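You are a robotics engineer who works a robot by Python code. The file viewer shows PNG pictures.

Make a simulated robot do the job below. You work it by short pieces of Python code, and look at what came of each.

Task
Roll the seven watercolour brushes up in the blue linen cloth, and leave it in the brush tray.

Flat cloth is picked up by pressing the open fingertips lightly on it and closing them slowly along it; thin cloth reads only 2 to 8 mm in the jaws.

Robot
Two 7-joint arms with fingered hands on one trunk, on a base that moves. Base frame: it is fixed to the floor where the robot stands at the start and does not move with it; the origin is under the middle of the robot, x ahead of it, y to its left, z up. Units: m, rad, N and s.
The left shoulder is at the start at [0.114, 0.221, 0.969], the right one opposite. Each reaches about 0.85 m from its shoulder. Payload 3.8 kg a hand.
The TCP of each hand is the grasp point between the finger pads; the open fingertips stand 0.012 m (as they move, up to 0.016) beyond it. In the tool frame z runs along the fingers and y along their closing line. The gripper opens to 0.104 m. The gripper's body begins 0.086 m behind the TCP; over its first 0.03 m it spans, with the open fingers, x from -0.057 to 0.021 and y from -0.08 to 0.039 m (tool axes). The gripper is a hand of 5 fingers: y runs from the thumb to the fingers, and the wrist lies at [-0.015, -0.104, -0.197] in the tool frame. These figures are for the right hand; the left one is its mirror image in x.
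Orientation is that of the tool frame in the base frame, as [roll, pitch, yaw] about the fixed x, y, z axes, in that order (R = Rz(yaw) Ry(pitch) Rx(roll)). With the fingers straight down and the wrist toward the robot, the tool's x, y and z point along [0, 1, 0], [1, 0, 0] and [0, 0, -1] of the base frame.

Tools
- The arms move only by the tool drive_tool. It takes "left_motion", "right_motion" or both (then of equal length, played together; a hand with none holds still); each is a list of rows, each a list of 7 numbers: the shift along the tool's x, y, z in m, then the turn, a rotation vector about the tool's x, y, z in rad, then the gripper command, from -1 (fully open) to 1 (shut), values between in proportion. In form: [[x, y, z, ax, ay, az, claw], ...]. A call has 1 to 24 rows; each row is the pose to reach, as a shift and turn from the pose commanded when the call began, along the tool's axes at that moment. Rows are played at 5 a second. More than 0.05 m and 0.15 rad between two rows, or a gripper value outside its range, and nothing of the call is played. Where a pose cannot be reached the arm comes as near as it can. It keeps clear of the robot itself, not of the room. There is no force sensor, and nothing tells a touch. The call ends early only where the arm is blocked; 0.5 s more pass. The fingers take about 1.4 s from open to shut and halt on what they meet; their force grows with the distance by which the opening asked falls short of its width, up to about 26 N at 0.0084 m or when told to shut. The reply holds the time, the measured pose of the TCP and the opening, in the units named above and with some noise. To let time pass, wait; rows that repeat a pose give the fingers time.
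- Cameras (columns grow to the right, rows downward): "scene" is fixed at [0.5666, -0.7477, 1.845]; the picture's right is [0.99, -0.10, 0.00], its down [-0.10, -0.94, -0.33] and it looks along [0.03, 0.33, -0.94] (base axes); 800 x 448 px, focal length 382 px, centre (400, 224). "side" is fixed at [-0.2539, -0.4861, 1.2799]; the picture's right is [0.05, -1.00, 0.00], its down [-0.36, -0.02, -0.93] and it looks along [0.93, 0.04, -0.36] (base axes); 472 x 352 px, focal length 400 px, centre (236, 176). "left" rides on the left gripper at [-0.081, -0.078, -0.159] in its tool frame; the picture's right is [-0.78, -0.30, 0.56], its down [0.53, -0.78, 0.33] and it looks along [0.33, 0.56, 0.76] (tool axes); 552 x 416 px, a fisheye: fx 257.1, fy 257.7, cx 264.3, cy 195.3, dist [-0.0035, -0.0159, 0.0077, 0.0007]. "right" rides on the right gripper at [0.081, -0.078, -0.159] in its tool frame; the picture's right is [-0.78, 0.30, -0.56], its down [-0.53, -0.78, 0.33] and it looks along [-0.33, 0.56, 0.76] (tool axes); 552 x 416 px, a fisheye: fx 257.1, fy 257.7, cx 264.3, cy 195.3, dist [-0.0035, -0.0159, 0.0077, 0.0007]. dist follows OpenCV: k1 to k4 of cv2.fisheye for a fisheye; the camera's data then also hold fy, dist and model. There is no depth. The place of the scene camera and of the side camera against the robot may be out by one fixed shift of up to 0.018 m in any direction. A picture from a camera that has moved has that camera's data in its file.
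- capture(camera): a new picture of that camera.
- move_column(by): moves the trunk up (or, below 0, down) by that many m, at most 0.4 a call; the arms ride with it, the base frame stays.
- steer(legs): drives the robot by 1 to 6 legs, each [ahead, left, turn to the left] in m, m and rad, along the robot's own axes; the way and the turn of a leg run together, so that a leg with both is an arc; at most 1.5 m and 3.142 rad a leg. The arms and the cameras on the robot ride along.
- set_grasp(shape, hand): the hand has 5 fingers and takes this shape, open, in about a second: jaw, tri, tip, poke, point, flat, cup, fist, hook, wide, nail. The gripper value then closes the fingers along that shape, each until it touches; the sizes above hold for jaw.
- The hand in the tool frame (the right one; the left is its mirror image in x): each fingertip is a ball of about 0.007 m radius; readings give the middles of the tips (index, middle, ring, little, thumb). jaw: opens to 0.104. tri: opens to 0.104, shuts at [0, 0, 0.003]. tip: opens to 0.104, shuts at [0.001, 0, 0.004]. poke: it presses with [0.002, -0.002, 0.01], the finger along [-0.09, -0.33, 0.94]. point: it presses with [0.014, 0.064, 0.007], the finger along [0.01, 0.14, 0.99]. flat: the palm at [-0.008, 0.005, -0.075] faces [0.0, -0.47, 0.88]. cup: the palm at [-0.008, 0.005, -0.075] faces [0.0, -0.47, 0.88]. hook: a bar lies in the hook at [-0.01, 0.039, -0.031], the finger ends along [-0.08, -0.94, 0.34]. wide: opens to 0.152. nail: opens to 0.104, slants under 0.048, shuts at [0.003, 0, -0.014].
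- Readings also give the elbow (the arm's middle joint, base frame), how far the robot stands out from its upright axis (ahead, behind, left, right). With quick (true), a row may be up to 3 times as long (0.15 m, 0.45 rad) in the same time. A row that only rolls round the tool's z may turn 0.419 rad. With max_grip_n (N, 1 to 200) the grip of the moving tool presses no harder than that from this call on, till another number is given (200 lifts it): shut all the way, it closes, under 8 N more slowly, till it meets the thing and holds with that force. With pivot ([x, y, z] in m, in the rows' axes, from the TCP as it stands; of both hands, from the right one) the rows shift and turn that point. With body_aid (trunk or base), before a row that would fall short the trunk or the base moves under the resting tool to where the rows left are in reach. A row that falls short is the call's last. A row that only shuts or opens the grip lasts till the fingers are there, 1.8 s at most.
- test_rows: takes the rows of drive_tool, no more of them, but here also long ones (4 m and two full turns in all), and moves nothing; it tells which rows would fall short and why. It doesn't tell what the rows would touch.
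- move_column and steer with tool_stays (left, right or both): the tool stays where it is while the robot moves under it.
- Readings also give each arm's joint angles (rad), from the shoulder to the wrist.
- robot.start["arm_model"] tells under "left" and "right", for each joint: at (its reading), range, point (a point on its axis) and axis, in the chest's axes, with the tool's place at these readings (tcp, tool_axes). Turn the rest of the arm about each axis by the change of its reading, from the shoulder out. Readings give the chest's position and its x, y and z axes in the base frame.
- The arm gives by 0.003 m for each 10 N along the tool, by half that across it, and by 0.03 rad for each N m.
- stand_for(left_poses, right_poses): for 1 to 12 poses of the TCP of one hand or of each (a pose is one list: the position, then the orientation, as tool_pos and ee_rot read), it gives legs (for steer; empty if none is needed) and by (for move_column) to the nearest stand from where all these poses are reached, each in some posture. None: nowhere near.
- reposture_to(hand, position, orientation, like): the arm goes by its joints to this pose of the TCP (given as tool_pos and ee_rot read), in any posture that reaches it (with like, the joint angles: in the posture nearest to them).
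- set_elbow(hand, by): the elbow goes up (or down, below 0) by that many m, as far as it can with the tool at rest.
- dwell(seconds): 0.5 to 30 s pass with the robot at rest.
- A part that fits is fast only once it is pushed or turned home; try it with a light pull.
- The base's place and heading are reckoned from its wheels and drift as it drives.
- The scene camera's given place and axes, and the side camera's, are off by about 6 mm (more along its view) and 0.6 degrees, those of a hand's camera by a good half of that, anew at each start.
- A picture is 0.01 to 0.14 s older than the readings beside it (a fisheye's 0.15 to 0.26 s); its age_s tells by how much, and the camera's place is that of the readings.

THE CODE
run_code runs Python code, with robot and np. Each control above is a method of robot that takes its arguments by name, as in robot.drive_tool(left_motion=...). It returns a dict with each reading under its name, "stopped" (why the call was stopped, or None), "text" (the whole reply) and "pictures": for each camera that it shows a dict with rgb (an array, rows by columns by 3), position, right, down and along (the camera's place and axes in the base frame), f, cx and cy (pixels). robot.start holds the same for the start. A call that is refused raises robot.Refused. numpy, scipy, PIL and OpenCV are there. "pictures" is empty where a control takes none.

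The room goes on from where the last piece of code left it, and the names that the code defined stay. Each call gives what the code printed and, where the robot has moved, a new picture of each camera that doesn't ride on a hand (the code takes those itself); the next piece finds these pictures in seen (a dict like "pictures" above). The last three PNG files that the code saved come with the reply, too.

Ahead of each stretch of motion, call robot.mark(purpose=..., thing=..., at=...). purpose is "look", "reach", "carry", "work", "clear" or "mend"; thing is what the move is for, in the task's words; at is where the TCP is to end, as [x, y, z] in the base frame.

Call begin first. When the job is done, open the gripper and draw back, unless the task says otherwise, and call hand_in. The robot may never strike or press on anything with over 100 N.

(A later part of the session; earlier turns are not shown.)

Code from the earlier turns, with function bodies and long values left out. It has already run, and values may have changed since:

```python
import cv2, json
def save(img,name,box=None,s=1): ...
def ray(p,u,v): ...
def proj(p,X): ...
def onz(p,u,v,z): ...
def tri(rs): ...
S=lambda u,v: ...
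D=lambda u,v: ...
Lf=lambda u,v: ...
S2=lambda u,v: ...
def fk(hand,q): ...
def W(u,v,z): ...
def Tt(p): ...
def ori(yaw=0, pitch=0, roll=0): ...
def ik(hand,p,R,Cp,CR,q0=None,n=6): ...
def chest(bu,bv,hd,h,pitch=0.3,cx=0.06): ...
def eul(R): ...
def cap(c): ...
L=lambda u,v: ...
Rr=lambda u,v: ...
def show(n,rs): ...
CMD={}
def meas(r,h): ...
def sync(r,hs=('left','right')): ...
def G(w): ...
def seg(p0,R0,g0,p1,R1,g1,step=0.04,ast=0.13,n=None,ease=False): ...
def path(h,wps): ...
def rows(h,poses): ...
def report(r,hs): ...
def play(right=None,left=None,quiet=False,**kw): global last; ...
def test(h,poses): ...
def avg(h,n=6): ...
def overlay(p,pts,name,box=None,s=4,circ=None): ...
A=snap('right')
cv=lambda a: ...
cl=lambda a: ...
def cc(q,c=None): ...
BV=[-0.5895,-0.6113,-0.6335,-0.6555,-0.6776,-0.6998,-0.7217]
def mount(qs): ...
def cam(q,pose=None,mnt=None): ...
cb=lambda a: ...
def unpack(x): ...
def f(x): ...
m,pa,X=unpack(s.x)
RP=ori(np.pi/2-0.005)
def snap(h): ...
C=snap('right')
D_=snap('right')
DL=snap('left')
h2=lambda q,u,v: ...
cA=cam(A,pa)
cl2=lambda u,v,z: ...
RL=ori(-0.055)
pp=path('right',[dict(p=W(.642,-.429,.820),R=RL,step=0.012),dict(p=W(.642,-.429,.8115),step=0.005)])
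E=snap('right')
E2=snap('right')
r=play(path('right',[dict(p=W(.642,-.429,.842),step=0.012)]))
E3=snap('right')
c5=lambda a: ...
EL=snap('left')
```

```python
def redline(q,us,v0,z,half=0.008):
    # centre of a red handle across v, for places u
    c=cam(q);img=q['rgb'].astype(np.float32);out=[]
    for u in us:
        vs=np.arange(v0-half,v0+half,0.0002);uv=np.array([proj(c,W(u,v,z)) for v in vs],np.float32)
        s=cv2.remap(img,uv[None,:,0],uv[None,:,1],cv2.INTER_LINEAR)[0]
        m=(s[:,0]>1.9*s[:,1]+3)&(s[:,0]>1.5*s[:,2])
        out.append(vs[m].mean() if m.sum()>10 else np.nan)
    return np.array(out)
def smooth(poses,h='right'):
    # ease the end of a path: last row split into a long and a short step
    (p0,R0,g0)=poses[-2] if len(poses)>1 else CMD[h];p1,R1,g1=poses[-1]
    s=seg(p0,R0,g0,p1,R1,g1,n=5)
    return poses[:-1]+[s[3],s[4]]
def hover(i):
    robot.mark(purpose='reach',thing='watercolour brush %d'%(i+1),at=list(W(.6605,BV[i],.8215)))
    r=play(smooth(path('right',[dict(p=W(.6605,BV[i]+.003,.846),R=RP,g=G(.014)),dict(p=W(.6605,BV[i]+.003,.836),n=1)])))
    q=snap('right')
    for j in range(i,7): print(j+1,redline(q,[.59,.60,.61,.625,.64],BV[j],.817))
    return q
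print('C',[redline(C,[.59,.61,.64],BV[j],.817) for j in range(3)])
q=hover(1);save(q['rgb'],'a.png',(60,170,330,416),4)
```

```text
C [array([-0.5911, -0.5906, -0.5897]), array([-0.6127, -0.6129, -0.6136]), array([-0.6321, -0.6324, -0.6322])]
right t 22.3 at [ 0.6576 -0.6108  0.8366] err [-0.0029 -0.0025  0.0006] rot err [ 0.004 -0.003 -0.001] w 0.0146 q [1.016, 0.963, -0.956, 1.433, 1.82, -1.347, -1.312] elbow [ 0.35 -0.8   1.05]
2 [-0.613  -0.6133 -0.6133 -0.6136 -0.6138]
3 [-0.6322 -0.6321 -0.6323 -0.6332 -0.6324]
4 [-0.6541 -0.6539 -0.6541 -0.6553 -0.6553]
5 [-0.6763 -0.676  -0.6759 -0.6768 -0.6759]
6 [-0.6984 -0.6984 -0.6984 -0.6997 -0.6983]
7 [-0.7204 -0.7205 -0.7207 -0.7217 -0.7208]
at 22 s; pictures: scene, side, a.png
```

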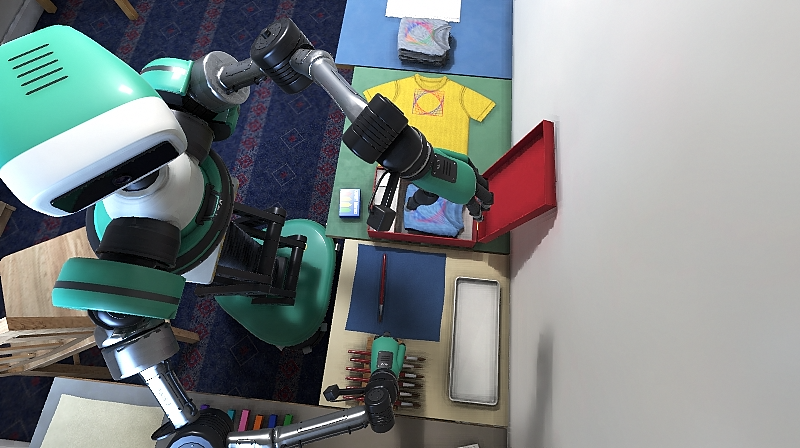

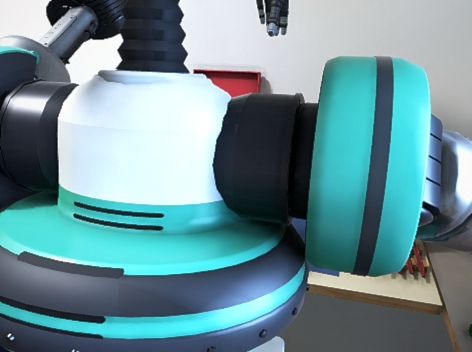

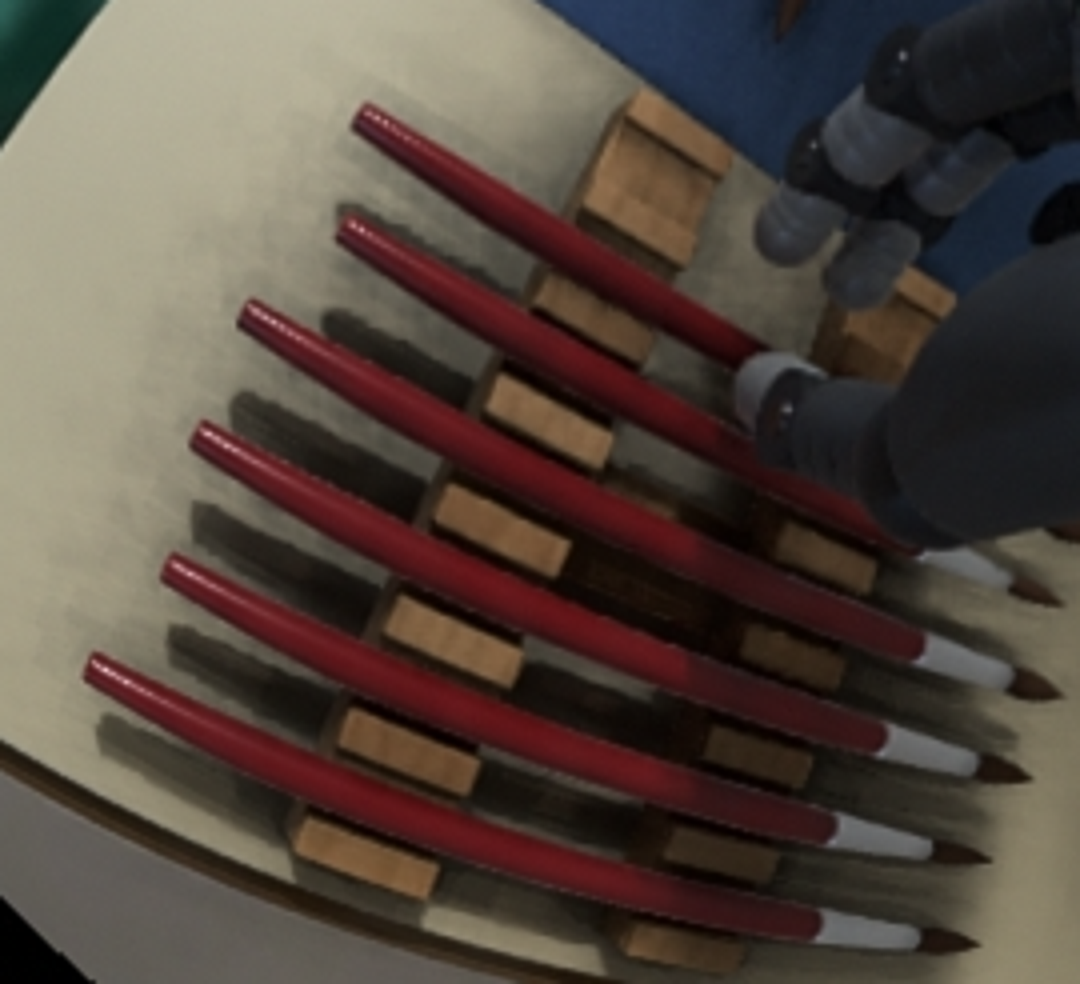

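```python
def pick(i,vt,vc,z=.8215):
    r=play(path('right',[dict(p=W(.6605,vt,.828),n=1),dict(p=W(.6605,vt,z),n=1),dict(n=1),dict(p=W(.6605,vc,z),g=G(0.006),n=1),dict(g=1,n=1)]),max_grip_n=4);print(r['right_fingertips'])
    return r
def carry(i,u,v,yaw,z=.834):
    robot.mark(purpose='carry',thing='watercolour brush %d'%(i+1),at=list(W(u,v,.82)))
    p=Tt(CMD['right'][0])
    pp=path('right',[dict(p=W(p[0],p[1],.848),step=0.014),dict(p=W(u,v,.846),R=ori(yaw)),dict(p=W(u,v,z),n=1)])
    r=play(smooth(pp));print(r['right_fingertips'])
    return snap('right')
def redu(q,vs,u0,z,half=0.012):
    c=cam(q);img=q['rgb'].astype(np.float32);out=[]
    for v in vs:
        us=np.arange(u0-half,u0+half,0.0002);uv=np.array([proj(c,W(u,v,z)) for u in us],np.float32)
        s=cv2.remap(img,uv[None,:,0],uv[None,:,1],cv2.INTER_LINEAR)[0]
        m=(s[:,0]>1.9*s[:,1]+3)&(s[:,0]>1.5*s[:,2])
        e=np.flatnonzero(np.diff(np.r_[0,m,0]))
        out.append([(round(us[a],4),round(us[b-1],4)) for a,b in zip(e[::2],e[1::2]) if b-a>5])
    return out
r=pick(1,-.6091,-.6110)
q=snap('right');save(q['rgb'],'a.png',(60,170,330,416),4)
if 0.005<r['right_width']<0.011:
    q=carry(1,.655,-.434,-0.02);save(q['rgb'],'b.png',(120,150,340,350),5)
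    ql=snap('left');save(ql['rgb'],'c.png',(330,170,550,400),4)
```

```text
right t 24.0 at [ 0.6589 -0.6156  0.8213] err [-0.0016 -0.0046 -0.0002] rot err [ 0.004 -0.003  0.001] w 0.0073 q [0.995, 0.953, -0.958, 1.407, 1.813, -1.33, -1.34] elbow [ 0.35 -0.8   1.05]
[[0.0087, 0.0107, 0.0038], [-0.0094, 0.0102, 0.0042], [-0.0252, -0.0072, -0.0592], [-0.0362, -0.0077, -0.0649], [0.0002, -0.01, 0.0031]]
right t 28.6 at [ 0.6526 -0.4371  0.8344] err [-0.0024 -0.0031  0.0004] rot err [-0.001  0.    -0.002] w 0.0051 q [0.929, 0.675, -1.121, 2.0, 0.421, -1.445, 1.134] elbow [ 0.38 -0.74  1.  ]
[[0.0089, 0.01, 0.0038], [-0.0094, 0.0102, 0.0042], [-0.0246, -0.0061, -0.0621], [-0.0355, -0.0073, -0.0686], [0.0006, -0.0109, 0.0021]]
at 29 s; pictures: scene, side, a.png, b.png, c.png
```

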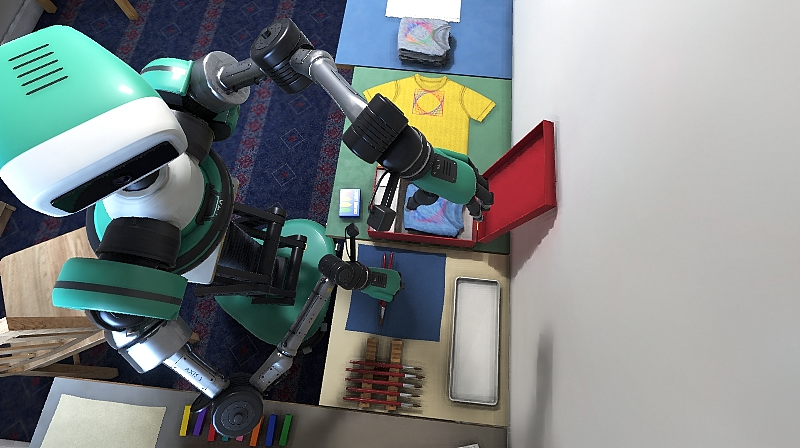

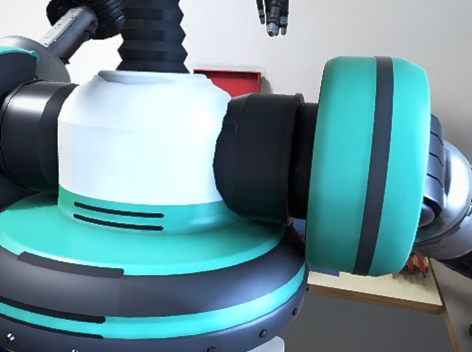

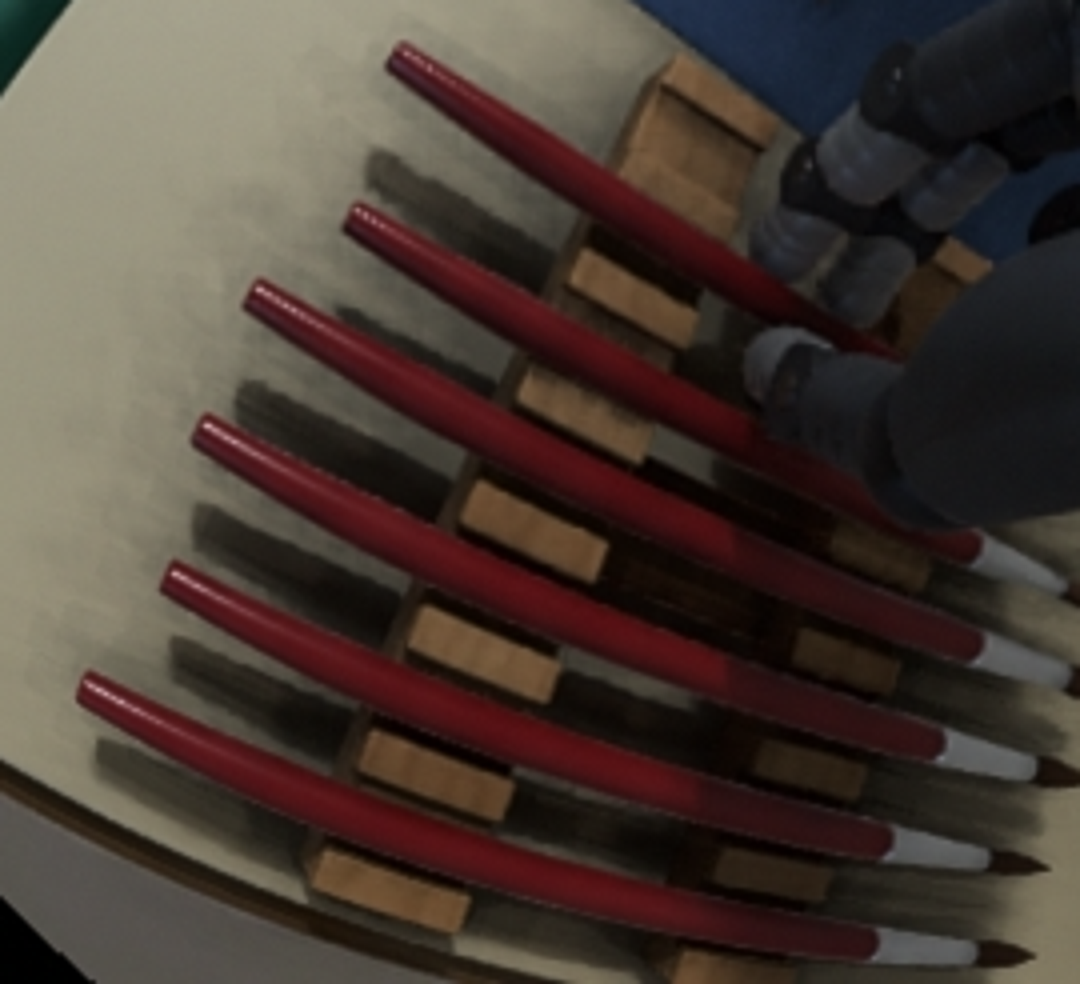

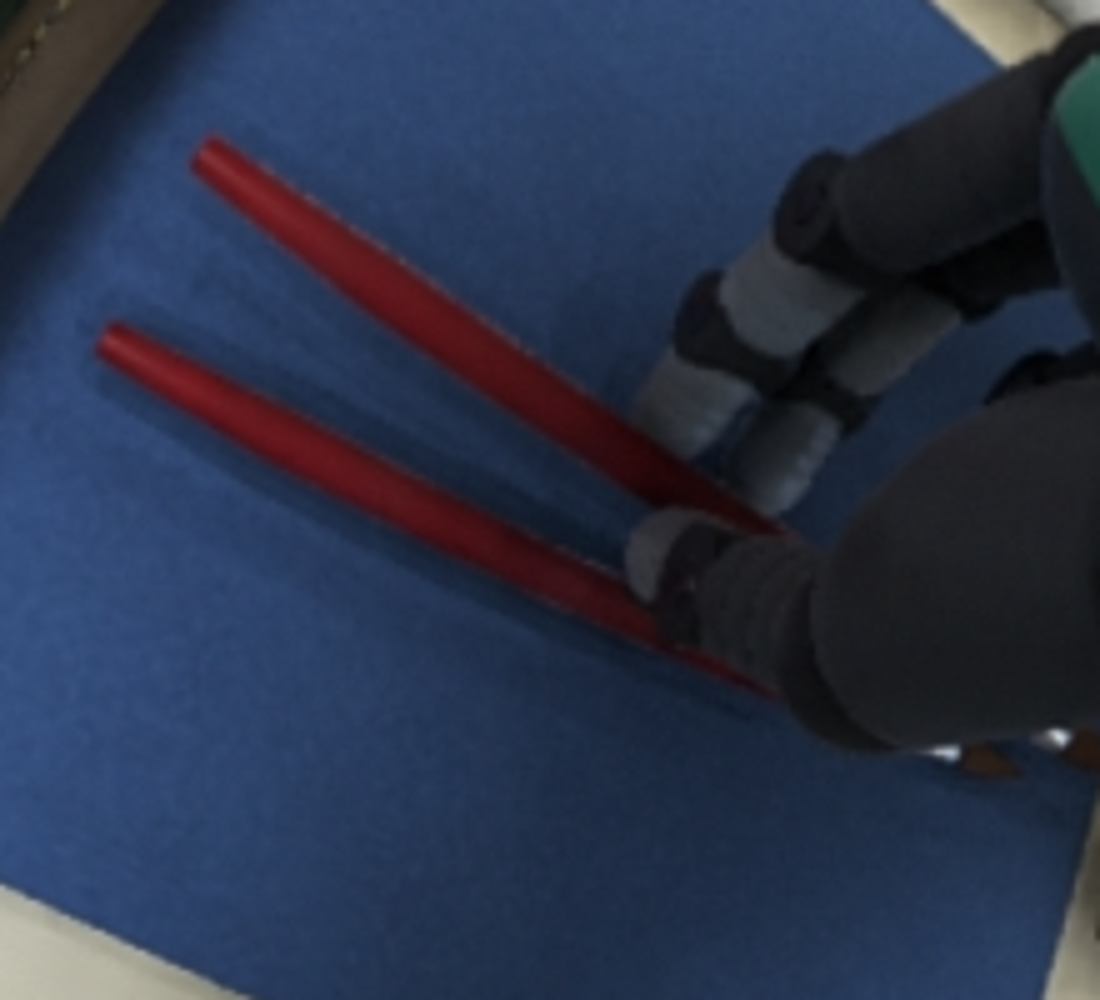

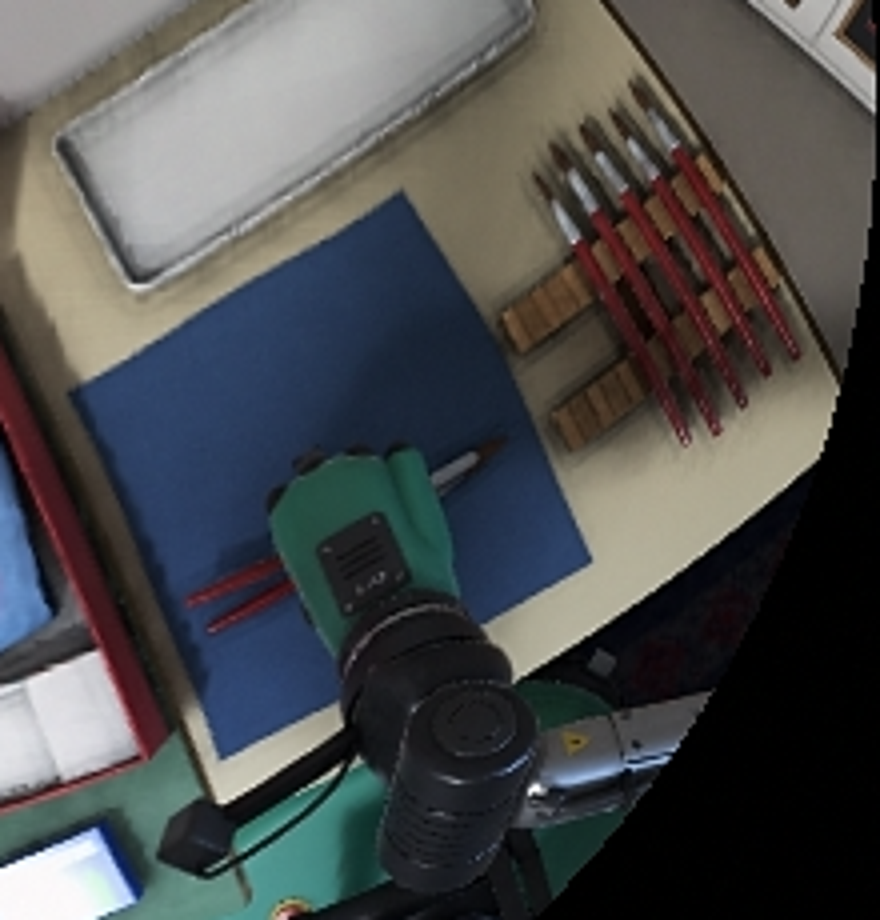

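```python
def line(q,a,b,z):
    a,b=[Tt(onz(cam(q),*c5(t),z)) for t in (a,b)];y=np.arctan2(-(a-b)[0],(a-b)[1])
    print('ends',a,b,'yaw',round(y,3),'u at -.43',round(a[0]+(b[0]-a[0])*(-.43-a[1])/(b[1]-a[1]),4))
line(q,(108,340),(600,600),.8045)
line(q,(108,340),(1020,772),.8045)
line(q,(203,153),(640,470),.8295)
line(q,(203,153),(1050,738),.8295)
show('butt2',[ray(cam(q),*c5((203,153))),ray(ql,330+187/4-.5,170+603/4-.5)])
print([Tt(onz(ql,330+u/4-.5,170+v/4-.5,z)) for u,v,z in [(187,603,.8295),(506,438,.8295),(207,631,.8045),(491,454,.8045)]])
save(seen['scene']['rgb'],'a.png',(340,240,440,340),8)
save(q['rgb'],'b.png',(260,240,380,340),8)
```

```text
ends [ 0.6394 -0.3475  0.8045] [ 0.6415 -0.4361  0.8045] yaw 0.023 u at -.43 0.6413
ends [ 0.6394 -0.3475  0.8045] [ 0.6455 -0.5377  0.8045] yaw 0.032 u at -.43 0.642
ends [ 0.6616 -0.3461  0.8295] [ 0.6545 -0.4237  0.8295] yaw -0.092 u at -.43 0.6539
ends [ 0.6616 -0.3461  0.8295] [ 0.6455 -0.5185  0.8295] yaw -0.094 u at -.43 0.6538
butt2 [ 0.6559 -0.3472  0.8406] [0.0008 0.0008]
[array([ 0.6554, -0.3457,  0.8295]), array([ 0.6432, -0.5418,  0.8295]), array([ 0.6338, -0.3447,  0.8045]), array([ 0.6392, -0.5332,  0.8045])]
at 29 s; pictures: a.png, b.png
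```

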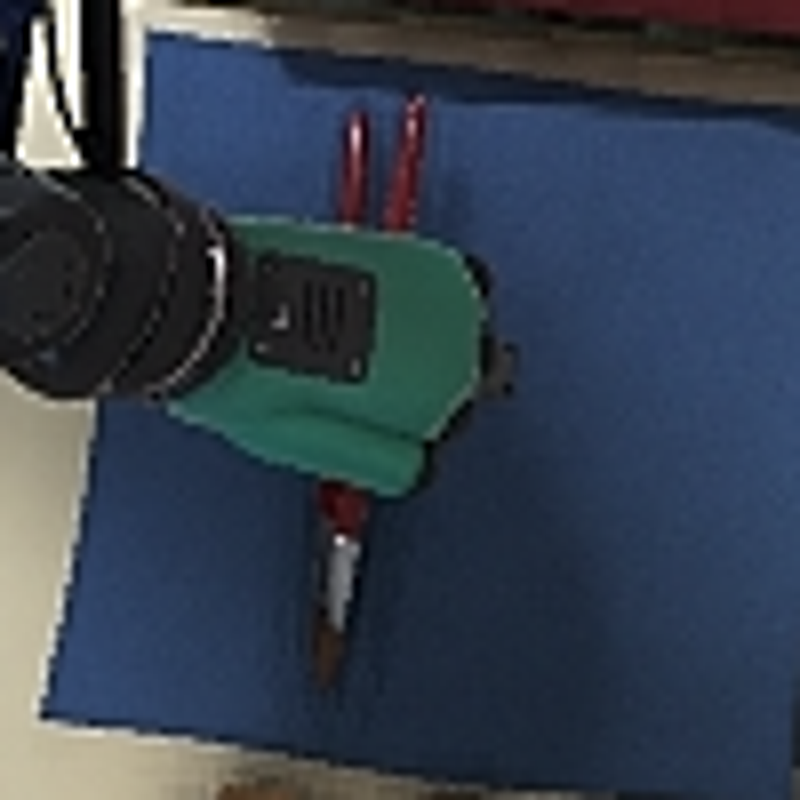

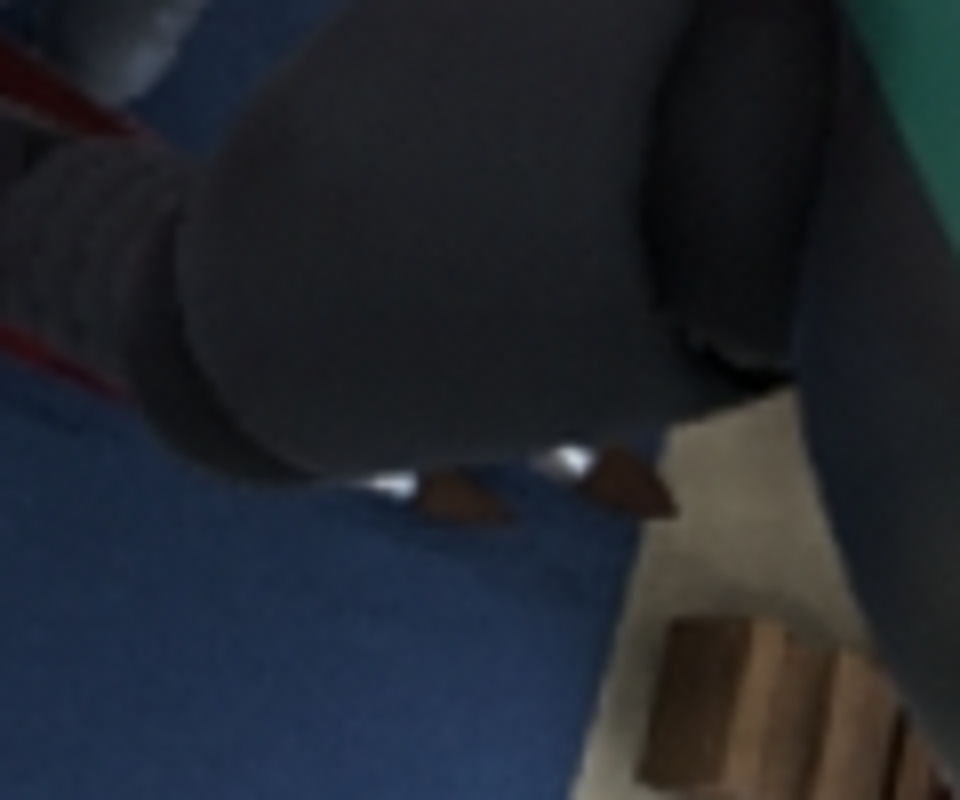

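```python
def lay(u,v,yaw,z,nxt,w=.013):
    r=play(path('right',[dict(p=W(u,v,z+.003),R=ori(yaw),n=1),dict(p=W(u,v,z),n=1),dict(n=1),dict(g=G(w),n=1)]),max_grip_n=2)
    q1=snap('right')
    robot.mark(purpose='reach' if nxt is not None else 'clear',thing='watercolour brush %d'%(nxt+1) if nxt is not None else 'watercolour brushes',at=list(W(.6605,BV[nxt],.82)) if nxt is not None else list(W(u,v,.846)))
    return q1
def hover(i):
    p=Tt(CMD['right'][0])
    r=play(smooth(path('right',[dict(p=W(p[0],p[1],max(.844,p[2]+.016)),step=.013),dict(p=W(.6605,BV[i]+.003,.846),R=RP,g=G(.014)),dict(p=W(.6605,BV[i]+.003,.836),n=1)])))
    q=snap('right')
    for j in range(i,min(7,i+2)): print(j+1,redline(q,[.59,.60,.61,.625,.64],BV[j],.817))
    return q
q1=lay(.6535,-.434,.04,.8205,2);save(q1['rgb'],'a.png',(120,150,360,350),4)
q=hover(2)
ql=snap('left');save(ql['rgb'],'b.png',(370,260,480,350),9)
save(q['rgb'],'c.png',(60,20,400,330),3)
```

```text
right t 30.2 at [ 0.6497 -0.4353  0.8204] err [-0.0038 -0.0013 -0.0001] rot err [-0.001  0.    -0.   ] w 0.0118 q [0.909, 0.693, -1.134, 1.995, 0.419, -1.379, 1.093] elbow [ 0.38 -0.74  1.  ]
right t 34.5 at [ 0.6582 -0.6331  0.8352] err [-0.0023 -0.0026 -0.0008] rot err [-0.003 -0.003  0.001] w 0.0131 q [1.042, 1.0, -0.995, 1.396, 1.871, -1.346, -1.372] elbow [ 0.35 -0.8   1.07]
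3 [-0.6365 -0.6365 -0.6364 -0.6363 -0.6365]
4 [-0.6557 -0.6556 -0.6556 -0.6551 -0.6567]
at 34 s; pictures: scene, side, a.png, b.png, c.png
```

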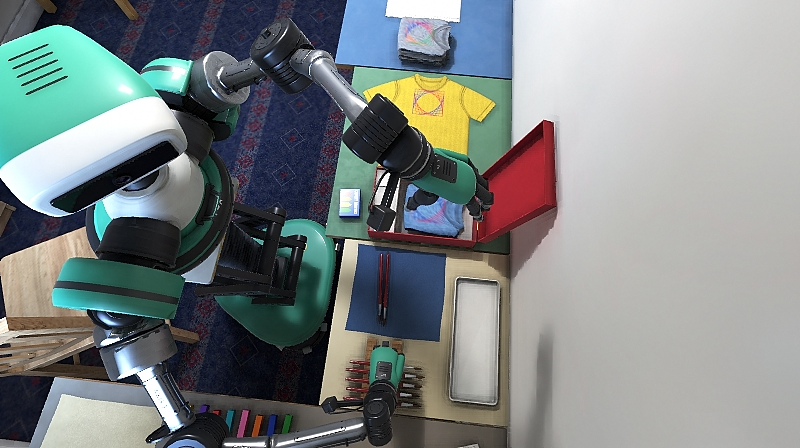

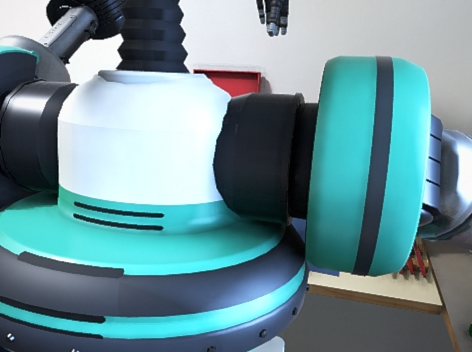

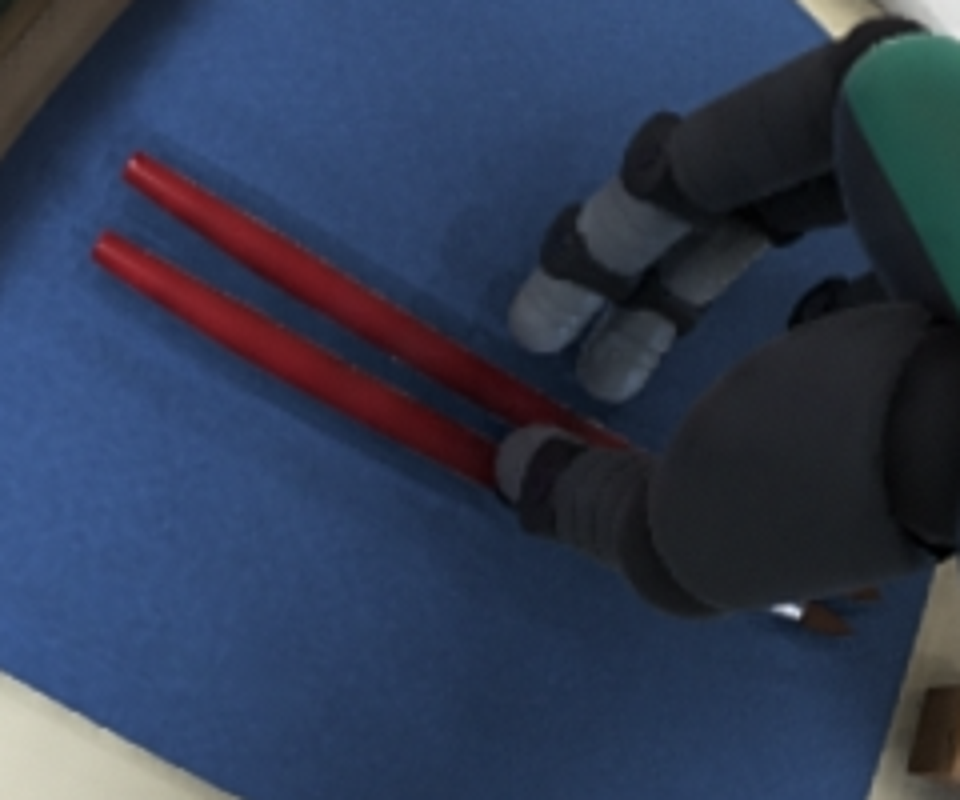

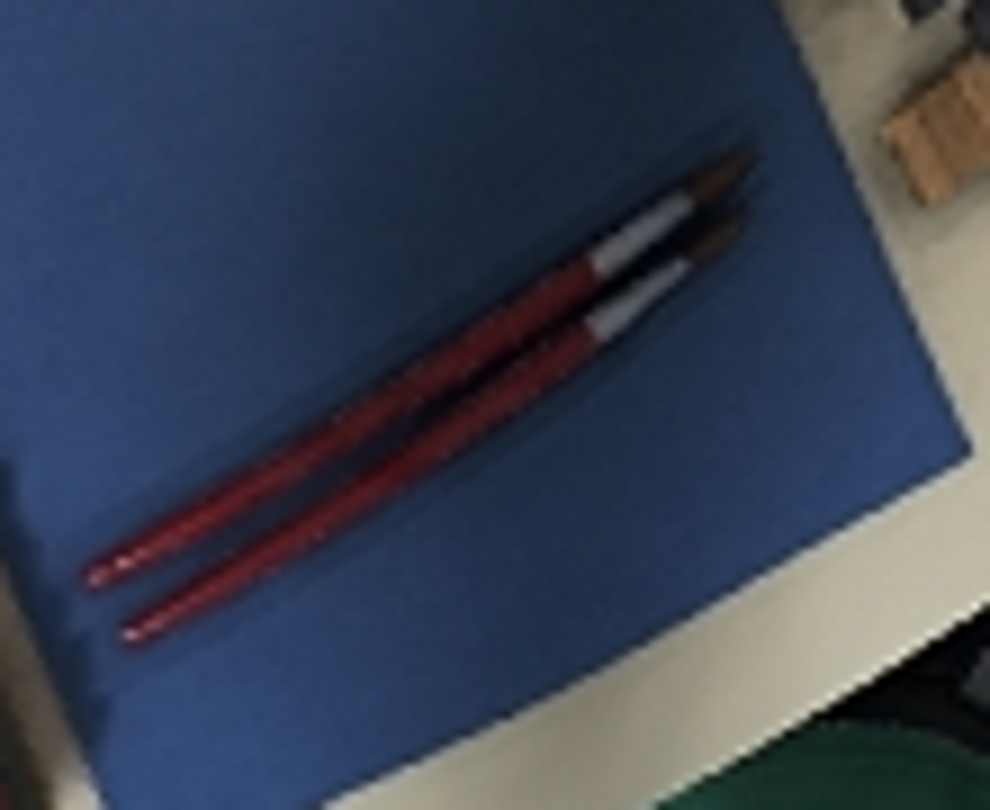

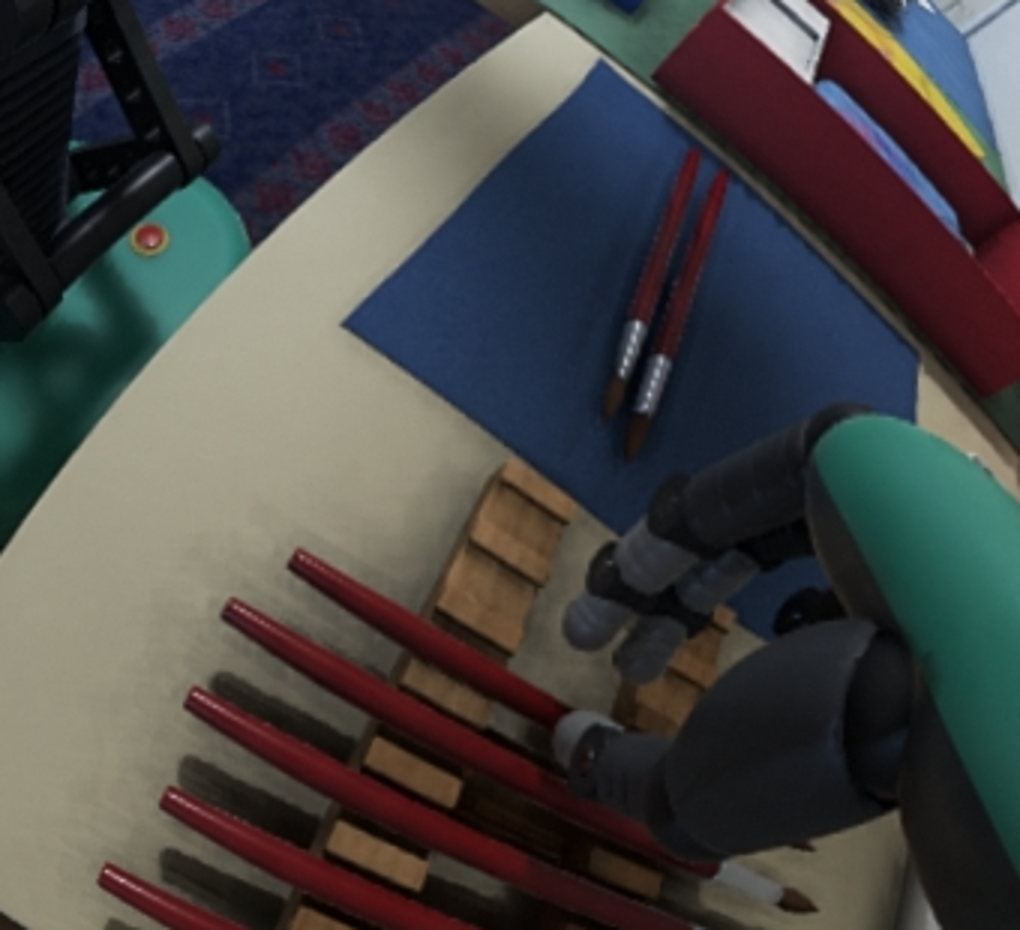

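```python
print(redu(q1,[-.355,-.38,-.40,-.415],.65,.8045,.02))
print(redu(q,[-.36,-.40,-.44,-.48],.65,.8045,.02))
r=pick(2,-.6320,-.6338)
if 0.005<r['right_width']<0.011:
    q=carry(2,.664,-.426,0.02);save(q['rgb'],'b.png',(120,150,360,350),5)
    ql=snap('left');save(ql['rgb'],'c.png',(370,260,480,350),9)
    print('held',redu(q,[-.355,-.38,-.40,-.415],.664,.8295,.012))
    print('lying',redu(q,[-.355,-.38,-.40,-.415],.65,.8045,.02))
```

```text
[[(np.float64(0.6316), np.float64(0.6376)), (np.float64(0.647), np.float64(0.6536))], [(np.float64(0.632), np.float64(0.6402)), (np.float64(0.6472), np.float64(0.6556))], [(np.float64(0.6332), np.float64(0.6412)), (np.float64(0.648), np.float64(0.6562))], [(np.float64(0.6344), np.float64(0.6424)), (np.float64(0.6486), np.float64(0.6568))]]
[[(np.float64(0.63), np.float64(0.634)), (np.float64(0.6454), np.float64(0.652))], [(np.float64(0.6306), np.float64(0.6368)), (np.float64(0.647), np.float64(0.654))], [(np.float64(0.6348), np.float64(0.6388)), (np.float64(0.6496), np.float64(0.6542))], [(np.float64(0.651), np.float64(0.657))]]
right t 36.0 at [ 0.6576 -0.6369  0.821 ] err [-0.0029 -0.0031 -0.0005] rot err [-0.001 -0.003  0.003] w 0.008 q [1.023, 0.986, -0.997, 1.365, 1.866, -1.333, -1.403] elbow [ 0.35 -0.8   1.06]
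[[0.0099, 0.0096, 0.0036], [-0.0088, 0.0092, 0.0027], [-0.0239, -0.0075, -0.0609], [-0.036, -0.0075, -0.0659], [0.0002, -0.011, 0.0036]]
right t 39.7 at [ 0.6604 -0.4285  0.833 ] err [-0.0036 -0.0025 -0.001 ] rot err [ 0.001 -0.006 -0.001] w 0.007 q [0.995, 0.665, -1.178, 1.962, 0.461, -1.407, 1.124] elbow [ 0.4  -0.73  1.  ]
[[0.0099, 0.0096, 0.0036], [-0.0088, 0.0092, 0.0027], [-0.0247, -0.0065, -0.0619], [-0.0362, -0.0068, -0.0678], [0.0002, -0.011, 0.0036]]
held [[(np.float64(0.6604), np.float64(0.6668))], [(np.float64(0.6594), np.float64(0.6678))], [(np.float64(0.6594), np.float64(0.6678))], [(np.float64(0.6594), np.float64(0.6678))]]
lying [[(np.float64(0.63), np.float64(0.635)), (np.float64(0.6476), np.float64(0.654))], [(np.float64(0.63), np.float64(0.6378)), (np.float64(0.6476), np.float64(0.6556))], [(np.float64(0.6314), np.float64(0.6392)), (np.float64(0.6482), np.float64(0.6562))], [(np.float64(0.6324), np.float64(0.6402)), (np.float64(0.6488), np.float64(0.6566))]]
at 40 s; pictures: scene, side, b.png, c.png
```

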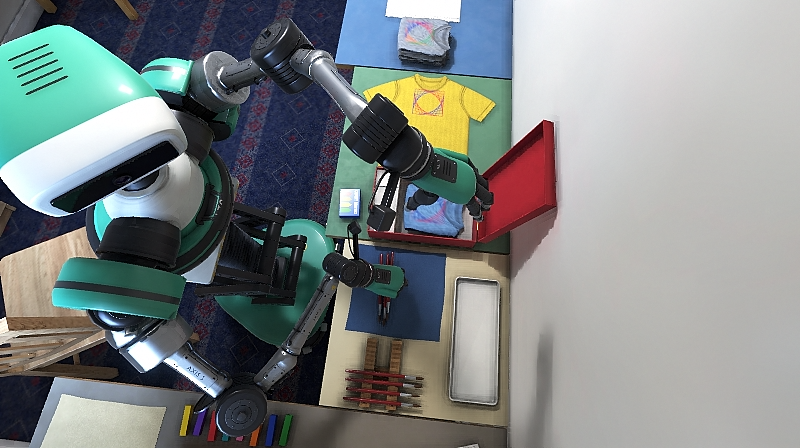

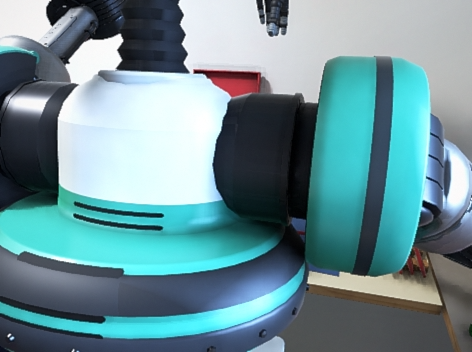

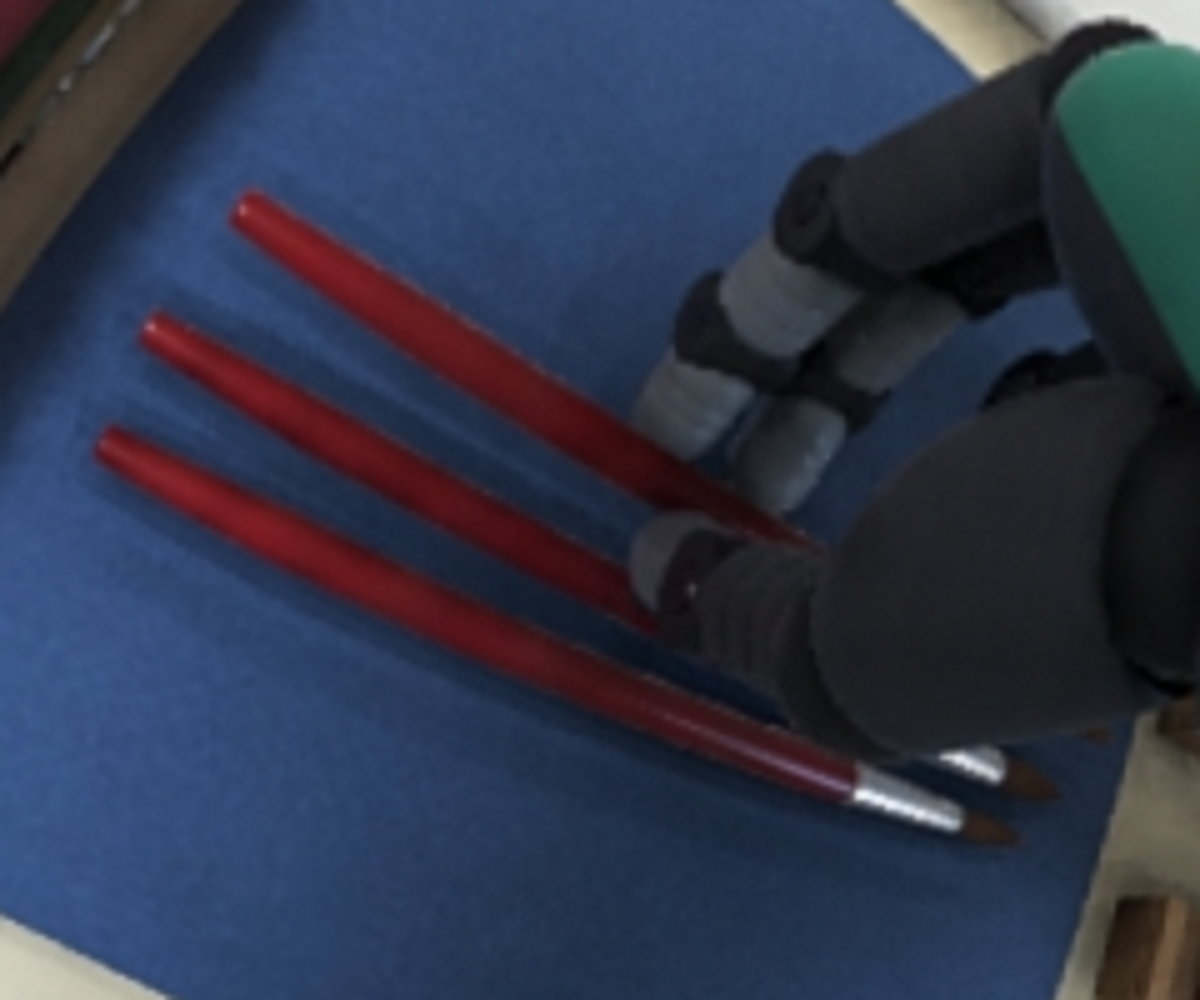

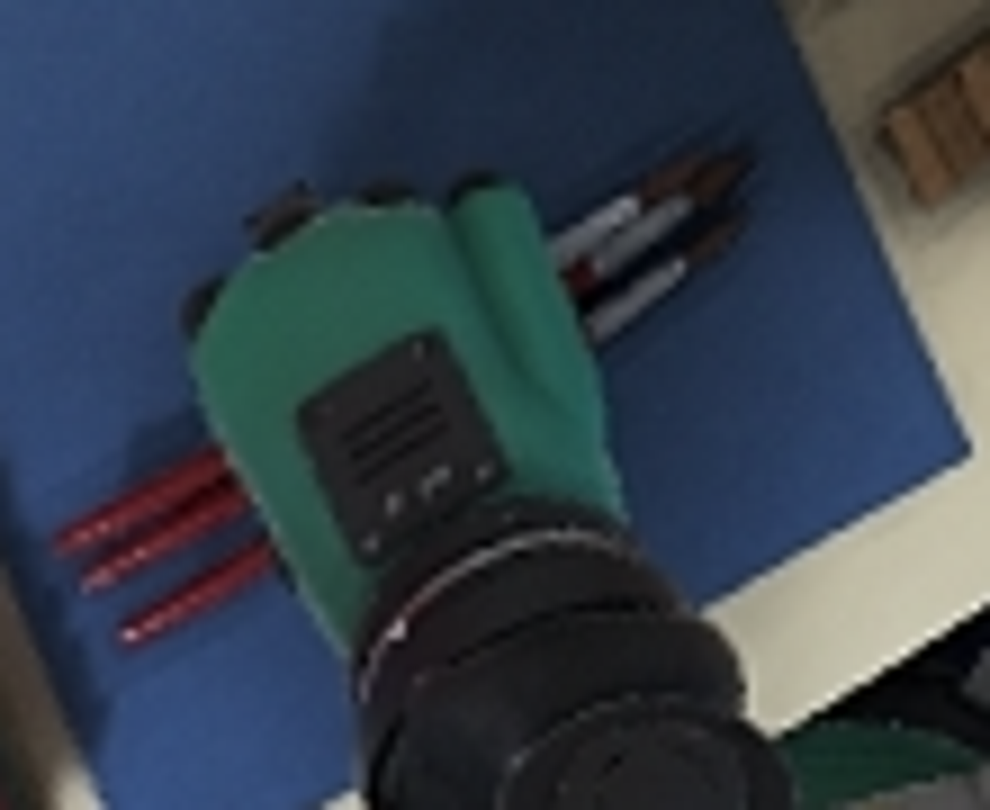

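```python
def fmt(a): return [[(float(x),float(y)) for x,y in b] for b in a]
q1=lay(.6455,-.426,.055,.8225,3);save(q1['rgb'],'a.png',(120,150,360,350),4)
print(fmt(redu(q1,[-.355,-.38,-.40,-.415],.65,.8055,.025)))
q=hover(3)
ql=snap('left');save(ql['rgb'],'b.png',(370,260,480,350),9)
save(q['rgb'],'c.png',(160,20,360,200),5)
```

```text
right t 41.6 at [ 0.643  -0.429   0.8236] err [-0.0025 -0.003   0.0011] rot err [-0.001 -0.005 -0.002] w 0.0117 q [0.958, 0.703, -1.194, 2.016, 0.436, -1.382, 1.124] elbow [ 0.38 -0.74  1.  ]
[[(0.625, 0.6312), (0.6346, 0.641), (0.65, 0.6568)], [(0.6256, 0.6436), (0.6498, 0.658)], [(0.6272, 0.645), (0.6502, 0.6586)], [(0.6282, 0.646), (0.6504, 0.6584)]]
right t 45.1 at [ 0.6596 -0.6565  0.8379] err [-0.0009 -0.004   0.0019] rot err [-0.001 -0.002 -0.004] w 0.0124 q [1.075, 1.016, -1.026, 1.339, 1.906, -1.372, -1.433] elbow [ 0.35 -0.81  1.07]
4 [-0.6595 -0.6594 -0.6595 -0.6595 -0.6597]
5 [-0.6781 -0.6781 -0.6783 -0.6778 -0.6779]
at 45 s; pictures: scene, side, a.png, b.png, c.png
```

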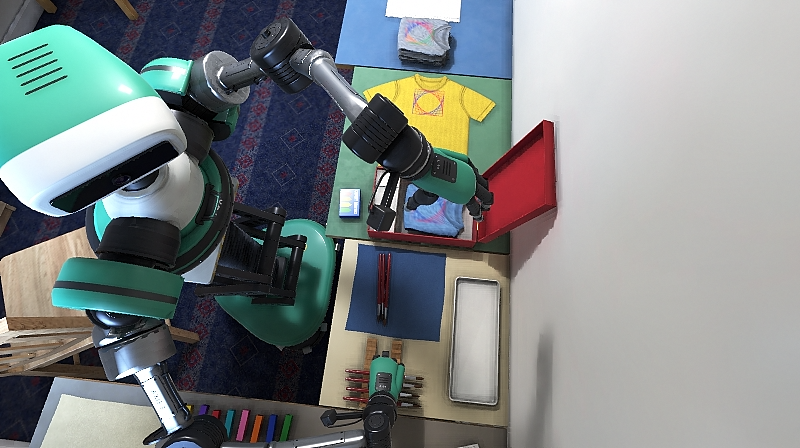

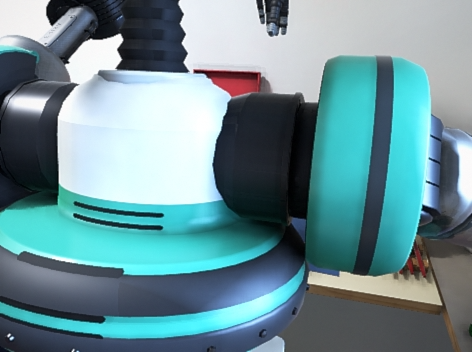

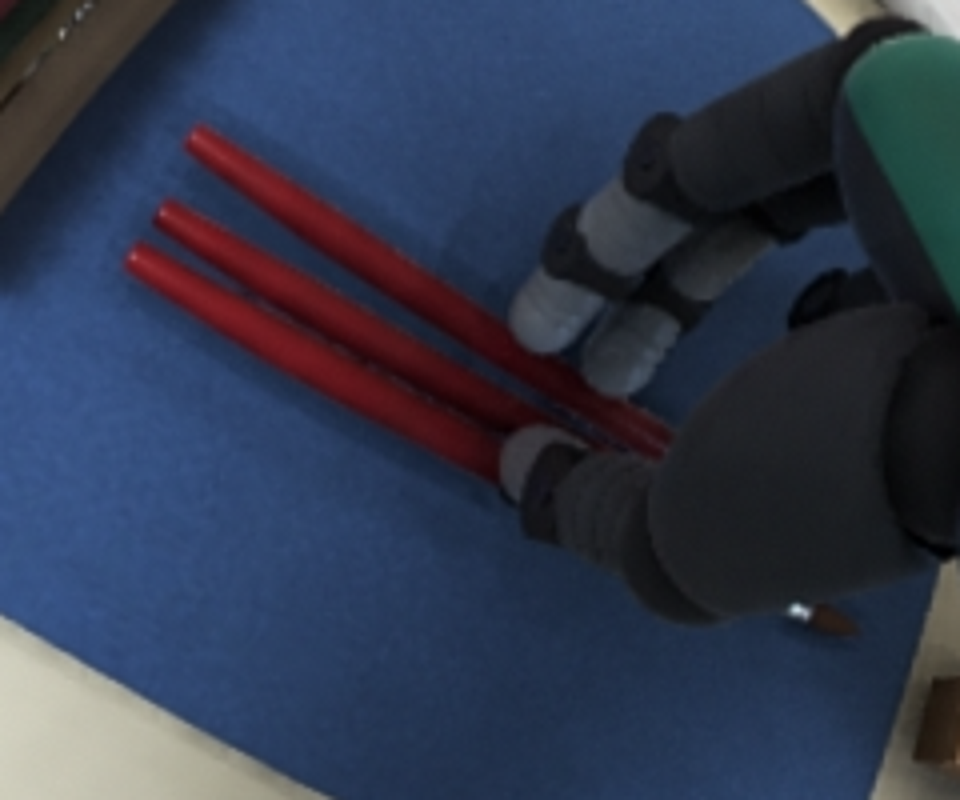

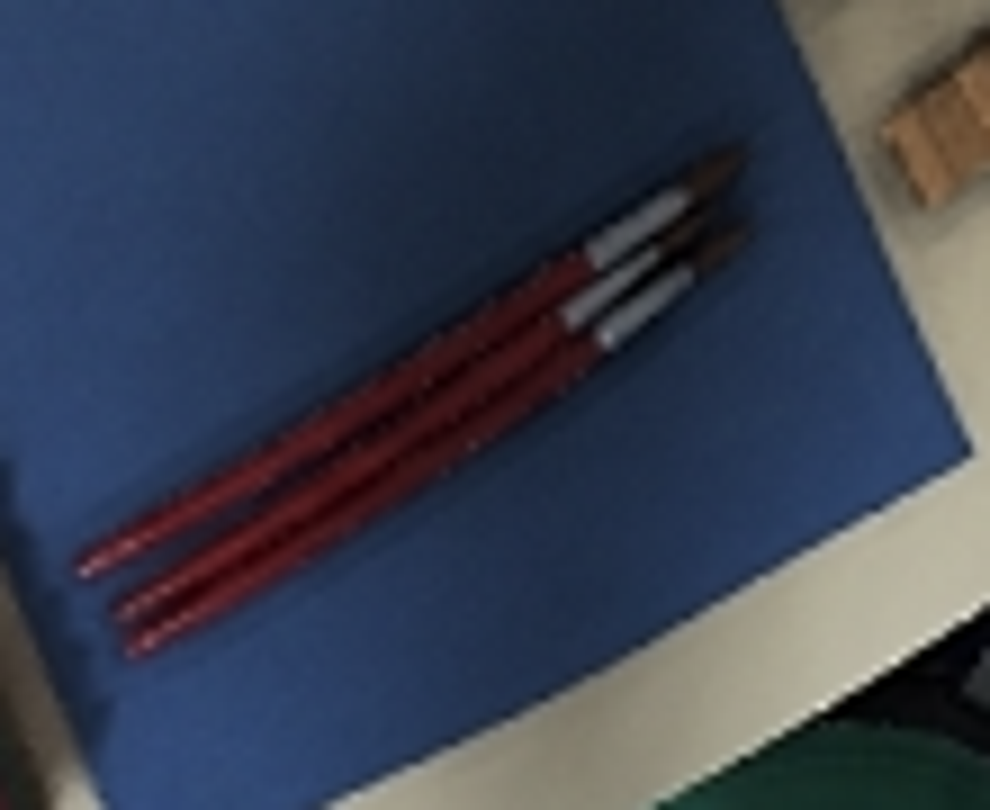

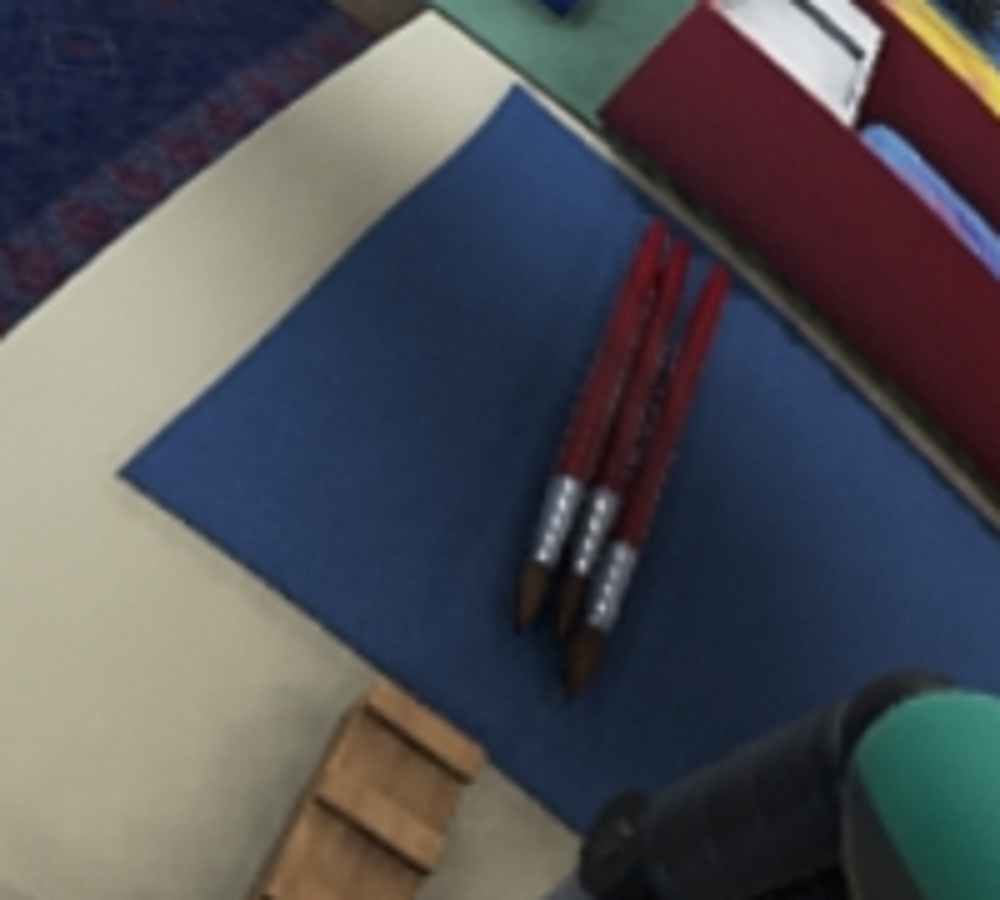

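```python
r=pick(3,-.6548,-.6566)
if 0.005<r['right_width']<0.011:
    q=carry(3,.666,-.434,0.02);save(q['rgb'],'b.png',(120,150,360,350),4)
    ql=snap('left');save(ql['rgb'],'c.png',(370,260,480,350),8)
    print('held',fmt(redu(q,[-.355,-.38,-.40,-.415],.666,.8295,.008)))
    print('lying',fmt(redu(q,[-.355,-.38,-.40,-.415],.645,.8055,.022)))
```

```text
right t 46.6 at [ 0.6589 -0.6613  0.8224] err [-0.0016 -0.0047  0.0009] rot err [ 0.002 -0.002 -0.002] w 0.0083 q [1.052, 1.005, -1.026, 1.307, 1.902, -1.36, -1.468] elbow [ 0.35 -0.81  1.06]
[[0.0084, 0.0114, 0.0032], [-0.0082, 0.0108, 0.0041], [-0.0255, -0.0077, -0.0603], [-0.0368, -0.008, -0.0658], [-0.0001, -0.0107, 0.0026]]
right t 50.3 at [ 0.6621 -0.4375  0.8357] err [-0.0039 -0.0035  0.0017] rot err [ 0.005 -0.002 -0.   ] w 0.0062 q [1.03, 0.7, -1.21, 1.967, 0.494, -1.382, 1.138] elbow [ 0.4  -0.74  1.02]
[[0.0091, 0.0102, 0.0028], [-0.0093, 0.0091, 0.0038], [-0.025, -0.0058, -0.0628], [-0.0363, -0.0076, -0.0683], [-0.0003, -0.0104, 0.0029]]
held [[(0.6608, 0.6672)], [(0.66, 0.6682)], [(0.66, 0.6684)], [(0.6604, 0.6686)]]
lying [[(0.625, 0.6312), (0.635, 0.641), (0.65, 0.6566)], [(0.626, 0.6438), (0.6502, 0.658)], [(0.6276, 0.6454), (0.6508, 0.6586)], [(0.6288, 0.6464), (0.6512, 0.6588)]]
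at 50 s; pictures: scene, side, b.png, c.png
```

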